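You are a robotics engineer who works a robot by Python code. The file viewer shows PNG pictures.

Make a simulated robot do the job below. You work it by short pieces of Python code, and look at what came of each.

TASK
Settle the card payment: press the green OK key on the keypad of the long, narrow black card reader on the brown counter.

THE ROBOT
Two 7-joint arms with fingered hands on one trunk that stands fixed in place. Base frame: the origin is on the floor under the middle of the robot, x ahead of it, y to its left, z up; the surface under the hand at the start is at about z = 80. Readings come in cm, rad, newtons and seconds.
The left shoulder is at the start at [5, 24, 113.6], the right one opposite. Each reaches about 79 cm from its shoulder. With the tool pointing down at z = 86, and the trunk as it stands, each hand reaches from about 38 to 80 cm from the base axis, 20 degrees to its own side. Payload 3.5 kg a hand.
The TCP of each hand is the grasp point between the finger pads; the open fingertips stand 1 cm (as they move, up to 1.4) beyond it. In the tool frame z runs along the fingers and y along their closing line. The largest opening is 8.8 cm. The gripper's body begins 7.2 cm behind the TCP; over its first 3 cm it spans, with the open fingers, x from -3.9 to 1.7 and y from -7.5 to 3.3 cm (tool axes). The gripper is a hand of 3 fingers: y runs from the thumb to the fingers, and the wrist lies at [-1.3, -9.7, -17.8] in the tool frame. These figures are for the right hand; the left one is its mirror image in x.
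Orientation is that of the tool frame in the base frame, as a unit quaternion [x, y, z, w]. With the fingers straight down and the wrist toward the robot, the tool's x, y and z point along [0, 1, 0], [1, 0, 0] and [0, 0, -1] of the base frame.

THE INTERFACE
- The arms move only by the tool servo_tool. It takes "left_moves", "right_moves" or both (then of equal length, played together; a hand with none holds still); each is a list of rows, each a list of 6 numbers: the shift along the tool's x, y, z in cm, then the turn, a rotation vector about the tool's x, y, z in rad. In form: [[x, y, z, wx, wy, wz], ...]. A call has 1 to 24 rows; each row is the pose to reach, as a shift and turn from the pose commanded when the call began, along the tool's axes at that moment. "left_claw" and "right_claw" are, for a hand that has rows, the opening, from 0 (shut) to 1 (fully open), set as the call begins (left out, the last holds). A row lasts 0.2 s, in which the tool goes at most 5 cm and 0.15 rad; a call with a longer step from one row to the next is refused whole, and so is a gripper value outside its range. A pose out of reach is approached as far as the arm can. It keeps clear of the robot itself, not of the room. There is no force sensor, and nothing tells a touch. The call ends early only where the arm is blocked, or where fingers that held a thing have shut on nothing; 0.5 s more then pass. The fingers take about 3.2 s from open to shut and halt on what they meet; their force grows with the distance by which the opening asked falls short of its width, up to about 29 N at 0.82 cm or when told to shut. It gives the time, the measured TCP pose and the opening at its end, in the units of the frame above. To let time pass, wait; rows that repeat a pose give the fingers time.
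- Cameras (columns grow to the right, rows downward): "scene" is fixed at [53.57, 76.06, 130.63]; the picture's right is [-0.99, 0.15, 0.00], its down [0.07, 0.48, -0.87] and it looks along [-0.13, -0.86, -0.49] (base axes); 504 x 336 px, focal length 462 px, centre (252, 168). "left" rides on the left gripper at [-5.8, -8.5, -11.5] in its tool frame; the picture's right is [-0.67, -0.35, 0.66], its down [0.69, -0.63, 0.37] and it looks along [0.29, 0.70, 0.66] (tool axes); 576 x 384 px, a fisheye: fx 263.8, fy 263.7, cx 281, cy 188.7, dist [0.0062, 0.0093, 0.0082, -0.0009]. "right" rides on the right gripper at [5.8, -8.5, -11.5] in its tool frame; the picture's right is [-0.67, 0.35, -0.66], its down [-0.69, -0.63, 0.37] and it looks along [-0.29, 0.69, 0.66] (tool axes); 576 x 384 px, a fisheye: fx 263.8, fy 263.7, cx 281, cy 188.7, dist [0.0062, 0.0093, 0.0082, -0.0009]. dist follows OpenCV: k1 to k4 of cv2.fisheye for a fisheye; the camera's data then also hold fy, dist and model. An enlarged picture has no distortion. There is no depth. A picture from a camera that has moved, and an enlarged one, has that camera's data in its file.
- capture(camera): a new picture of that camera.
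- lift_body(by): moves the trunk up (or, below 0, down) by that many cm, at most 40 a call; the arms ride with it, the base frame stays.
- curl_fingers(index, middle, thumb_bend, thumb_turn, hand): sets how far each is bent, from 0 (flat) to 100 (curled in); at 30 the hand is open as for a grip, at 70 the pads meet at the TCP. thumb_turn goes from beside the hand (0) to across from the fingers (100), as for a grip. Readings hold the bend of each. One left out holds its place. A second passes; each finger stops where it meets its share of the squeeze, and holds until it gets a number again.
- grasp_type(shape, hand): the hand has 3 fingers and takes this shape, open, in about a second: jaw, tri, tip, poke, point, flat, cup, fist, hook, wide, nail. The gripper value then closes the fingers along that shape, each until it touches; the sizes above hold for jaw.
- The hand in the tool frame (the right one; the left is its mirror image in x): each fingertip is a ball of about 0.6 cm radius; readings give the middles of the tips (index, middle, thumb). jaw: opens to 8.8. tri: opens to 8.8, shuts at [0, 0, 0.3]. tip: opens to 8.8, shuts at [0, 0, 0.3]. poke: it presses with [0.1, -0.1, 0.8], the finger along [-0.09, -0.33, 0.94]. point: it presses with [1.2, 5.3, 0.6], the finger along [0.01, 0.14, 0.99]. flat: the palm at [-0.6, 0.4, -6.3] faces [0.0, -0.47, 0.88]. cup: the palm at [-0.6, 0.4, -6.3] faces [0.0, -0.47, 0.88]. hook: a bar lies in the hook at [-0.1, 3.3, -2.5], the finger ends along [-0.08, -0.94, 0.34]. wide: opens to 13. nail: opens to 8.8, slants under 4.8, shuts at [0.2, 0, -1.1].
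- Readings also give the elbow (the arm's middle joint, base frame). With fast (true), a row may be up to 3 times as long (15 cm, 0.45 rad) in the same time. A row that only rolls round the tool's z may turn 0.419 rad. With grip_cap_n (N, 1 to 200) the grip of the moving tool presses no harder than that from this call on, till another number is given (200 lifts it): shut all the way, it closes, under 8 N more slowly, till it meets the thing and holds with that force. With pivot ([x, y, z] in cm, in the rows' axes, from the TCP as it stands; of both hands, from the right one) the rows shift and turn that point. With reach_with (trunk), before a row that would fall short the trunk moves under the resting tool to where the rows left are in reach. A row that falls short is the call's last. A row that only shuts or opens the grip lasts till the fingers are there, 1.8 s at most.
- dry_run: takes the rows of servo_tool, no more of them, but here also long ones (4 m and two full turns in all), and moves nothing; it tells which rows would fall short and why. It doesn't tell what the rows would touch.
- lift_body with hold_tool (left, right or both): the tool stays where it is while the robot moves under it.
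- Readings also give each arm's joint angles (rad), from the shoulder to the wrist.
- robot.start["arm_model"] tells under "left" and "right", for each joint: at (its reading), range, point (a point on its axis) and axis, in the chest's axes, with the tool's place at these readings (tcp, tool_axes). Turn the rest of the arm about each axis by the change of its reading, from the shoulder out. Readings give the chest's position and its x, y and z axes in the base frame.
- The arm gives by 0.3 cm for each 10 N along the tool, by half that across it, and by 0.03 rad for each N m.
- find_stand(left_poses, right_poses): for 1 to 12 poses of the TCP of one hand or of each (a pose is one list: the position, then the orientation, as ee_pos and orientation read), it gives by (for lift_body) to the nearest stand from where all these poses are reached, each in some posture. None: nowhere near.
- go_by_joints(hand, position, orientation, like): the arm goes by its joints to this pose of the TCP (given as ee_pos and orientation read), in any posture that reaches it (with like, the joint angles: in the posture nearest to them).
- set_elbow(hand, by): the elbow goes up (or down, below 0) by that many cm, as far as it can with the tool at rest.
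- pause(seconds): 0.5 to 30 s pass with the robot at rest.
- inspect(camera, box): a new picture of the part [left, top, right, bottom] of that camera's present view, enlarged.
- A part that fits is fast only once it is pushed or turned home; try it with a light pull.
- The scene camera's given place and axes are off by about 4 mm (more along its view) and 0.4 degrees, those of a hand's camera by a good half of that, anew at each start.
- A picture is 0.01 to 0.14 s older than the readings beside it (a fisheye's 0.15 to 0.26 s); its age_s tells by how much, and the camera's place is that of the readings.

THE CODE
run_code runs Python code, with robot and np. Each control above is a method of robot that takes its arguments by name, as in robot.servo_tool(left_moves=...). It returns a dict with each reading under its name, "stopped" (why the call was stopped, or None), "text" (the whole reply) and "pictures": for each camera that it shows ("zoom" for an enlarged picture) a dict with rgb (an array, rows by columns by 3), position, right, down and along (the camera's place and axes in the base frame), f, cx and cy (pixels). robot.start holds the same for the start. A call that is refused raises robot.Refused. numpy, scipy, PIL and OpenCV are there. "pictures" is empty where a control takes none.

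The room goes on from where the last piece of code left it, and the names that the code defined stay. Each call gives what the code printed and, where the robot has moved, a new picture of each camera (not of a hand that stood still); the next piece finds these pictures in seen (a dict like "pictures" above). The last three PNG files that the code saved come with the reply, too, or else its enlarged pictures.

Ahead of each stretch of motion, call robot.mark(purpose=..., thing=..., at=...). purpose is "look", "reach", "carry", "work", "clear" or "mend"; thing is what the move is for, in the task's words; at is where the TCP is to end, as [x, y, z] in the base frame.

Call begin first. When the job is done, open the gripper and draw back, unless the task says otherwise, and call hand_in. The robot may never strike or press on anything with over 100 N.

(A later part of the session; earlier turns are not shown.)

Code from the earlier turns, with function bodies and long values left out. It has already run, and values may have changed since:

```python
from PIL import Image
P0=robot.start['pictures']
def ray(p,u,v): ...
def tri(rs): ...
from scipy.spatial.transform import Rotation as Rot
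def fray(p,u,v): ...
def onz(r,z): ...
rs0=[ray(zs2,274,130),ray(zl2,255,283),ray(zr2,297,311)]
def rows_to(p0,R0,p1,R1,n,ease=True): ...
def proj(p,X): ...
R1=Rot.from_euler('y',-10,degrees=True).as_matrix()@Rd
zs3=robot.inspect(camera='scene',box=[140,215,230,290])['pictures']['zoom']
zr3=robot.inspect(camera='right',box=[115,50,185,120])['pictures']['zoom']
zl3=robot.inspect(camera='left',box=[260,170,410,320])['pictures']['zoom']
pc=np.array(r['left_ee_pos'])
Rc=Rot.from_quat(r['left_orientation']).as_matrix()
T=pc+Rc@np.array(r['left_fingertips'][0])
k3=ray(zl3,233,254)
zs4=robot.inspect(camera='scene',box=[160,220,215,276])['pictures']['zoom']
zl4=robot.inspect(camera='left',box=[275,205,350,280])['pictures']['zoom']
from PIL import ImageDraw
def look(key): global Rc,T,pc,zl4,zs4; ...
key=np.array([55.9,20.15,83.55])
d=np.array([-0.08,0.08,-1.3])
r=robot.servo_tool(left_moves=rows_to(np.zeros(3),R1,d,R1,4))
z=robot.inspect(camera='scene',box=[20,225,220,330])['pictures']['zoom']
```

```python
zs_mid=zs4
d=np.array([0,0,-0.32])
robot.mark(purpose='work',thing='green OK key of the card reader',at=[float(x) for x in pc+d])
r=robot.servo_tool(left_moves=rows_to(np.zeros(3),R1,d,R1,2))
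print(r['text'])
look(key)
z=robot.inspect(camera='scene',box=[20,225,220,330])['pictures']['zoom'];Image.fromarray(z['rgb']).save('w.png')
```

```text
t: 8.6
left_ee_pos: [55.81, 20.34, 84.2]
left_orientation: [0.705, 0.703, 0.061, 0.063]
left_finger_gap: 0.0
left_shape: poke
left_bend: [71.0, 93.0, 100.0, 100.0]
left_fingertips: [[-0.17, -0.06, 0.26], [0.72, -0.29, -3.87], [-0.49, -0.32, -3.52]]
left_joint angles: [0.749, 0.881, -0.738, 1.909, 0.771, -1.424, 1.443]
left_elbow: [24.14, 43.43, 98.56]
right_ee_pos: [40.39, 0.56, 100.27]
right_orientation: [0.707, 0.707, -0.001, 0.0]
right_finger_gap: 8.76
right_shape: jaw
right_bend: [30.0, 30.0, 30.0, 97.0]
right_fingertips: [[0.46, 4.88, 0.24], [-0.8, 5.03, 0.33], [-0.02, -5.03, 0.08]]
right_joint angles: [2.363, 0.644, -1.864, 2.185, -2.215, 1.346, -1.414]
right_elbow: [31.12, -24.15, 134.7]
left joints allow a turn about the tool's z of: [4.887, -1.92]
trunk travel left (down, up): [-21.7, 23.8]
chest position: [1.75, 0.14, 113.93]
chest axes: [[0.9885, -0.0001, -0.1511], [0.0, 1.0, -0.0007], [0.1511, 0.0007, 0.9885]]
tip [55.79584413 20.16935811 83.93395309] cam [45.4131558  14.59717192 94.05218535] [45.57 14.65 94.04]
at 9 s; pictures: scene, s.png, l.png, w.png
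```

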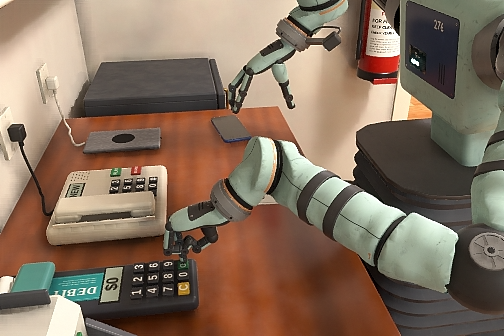

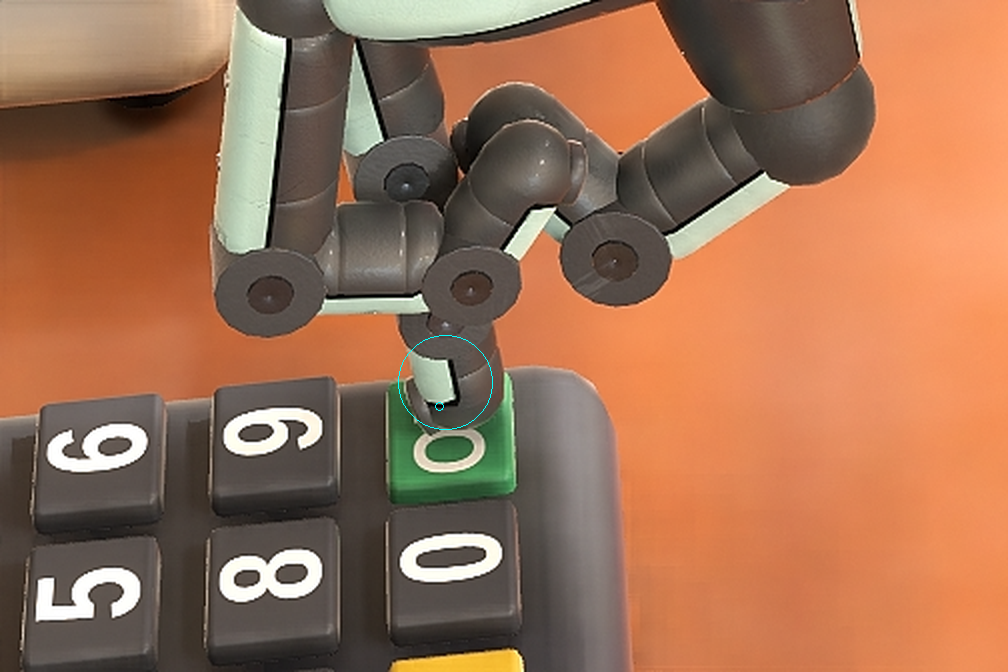

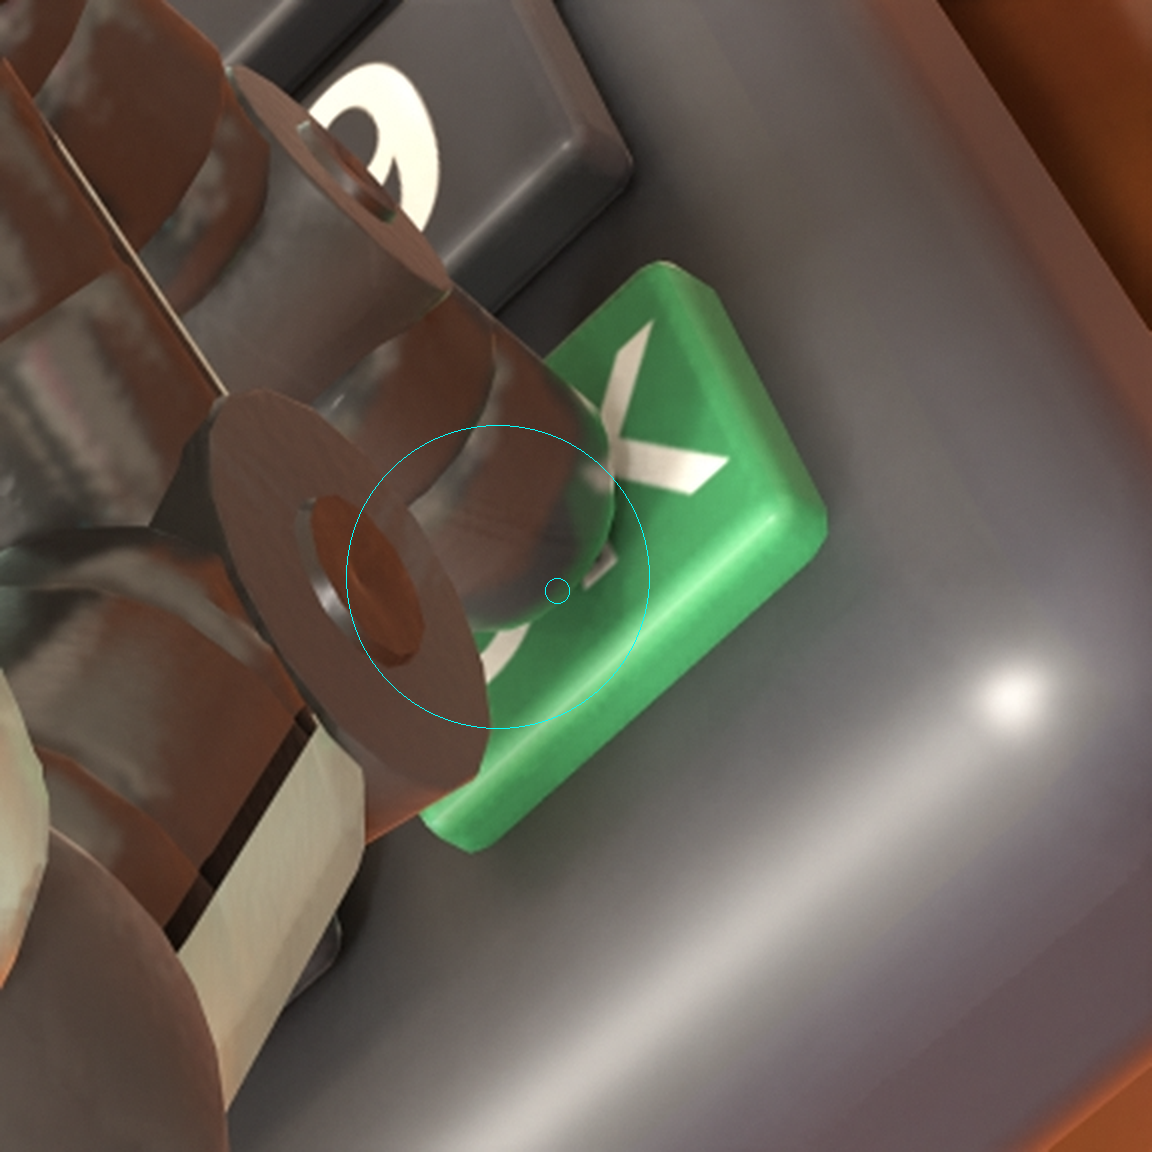

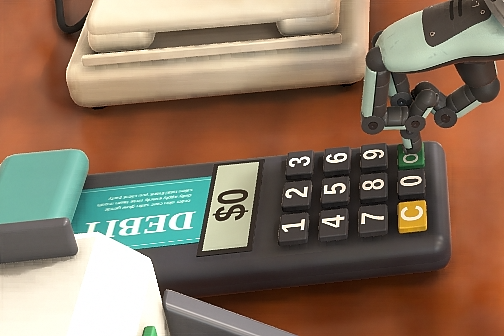

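```python
e=np.array([-7,3,15.]);c=np.array([0,0,10.])
rows=[]
n=8
for i in range(1,n+1):
    s=i/n;s=s*s*(3-2*s)
    rows.append([float(x) for x in np.r_[R1.T@(2*s*(1-s)*c+s*s*e),0,0,0]])
robot.mark(purpose='clear',thing='green OK key of the card reader',at=[float(x) for x in pc+e])
r=robot.servo_tool(left_moves=rows)
print(r['stopped'],r['left_ee_pos'])
if r['stopped'] is None and r['left_ee_pos'][2]>95:
    r=robot.grasp_type(shape='jaw',hand='left')
print(r['text'])
robot.inspect(camera='scene',box=[110,240,215,320])
robot.inspect(camera='scene',box=[0,150,260,330])
```

```text
None [48.82, 23.52, 98.76]
t: 11.5
left_ee_pos: [48.85, 23.53, 98.74]
left_orientation: [0.705, 0.704, 0.06, 0.062]
left_finger_gap: 7.75
left_shape: jaw
left_bend: [33.0, 36.0, 34.0, 98.0]
left_fingertips: [[-0.3, 4.79, 0.36], [0.91, 4.32, 0.27], [0.0, -4.7, 0.2]]
left_joint angles: [0.826, 1.197, -0.497, 2.314, 1.311, -1.785, 1.649]
left_elbow: [22.38, 48.93, 107.02]
right_ee_pos: [40.51, 0.64, 100.25]
right_orientation: [0.707, 0.707, -0.001, 0.0]
right_finger_gap: 8.76
right_shape: jaw
right_bend: [30.0, 30.0, 30.0, 97.0]
right_fingertips: [[0.46, 4.88, 0.24], [-0.8, 5.03, 0.33], [-0.02, -5.03, 0.08]]
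right_joint angles: [2.365, 0.646, -1.864, 2.187, -2.215, 1.346, -1.414]
right_elbow: [31.37, -24.27, 134.66]
trunk travel left (down, up): [-21.7, 23.8]
chest position: [1.88, 0.03, 114.13]
chest axes: [[0.9884, -0.0002, -0.1521], [0.0, 1.0, -0.0012], [0.1521, 0.0011, 0.9884]]
at 13 s; pictures: scene, left, 037_zoom.png, 038_zoom.png
```

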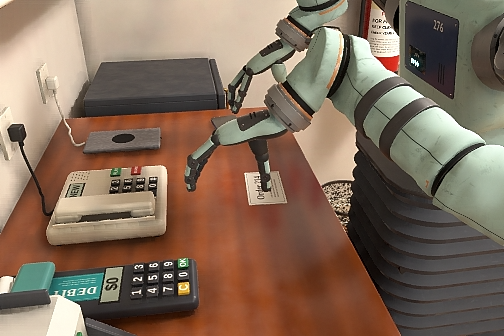

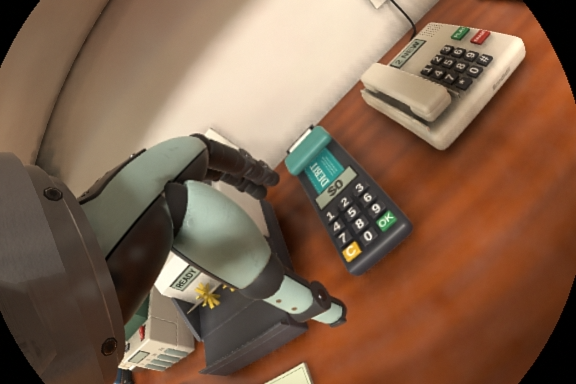

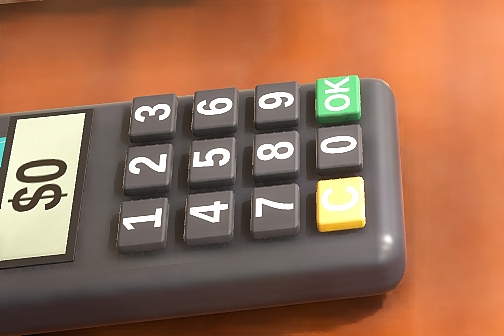

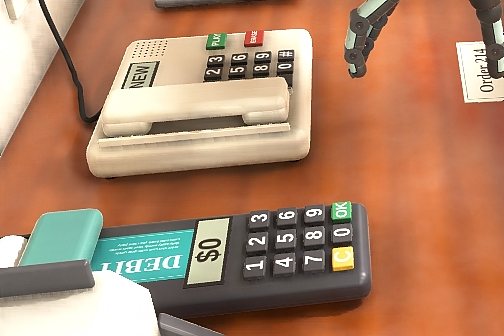

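Request:
hand_in()

```text
Handed in.
```

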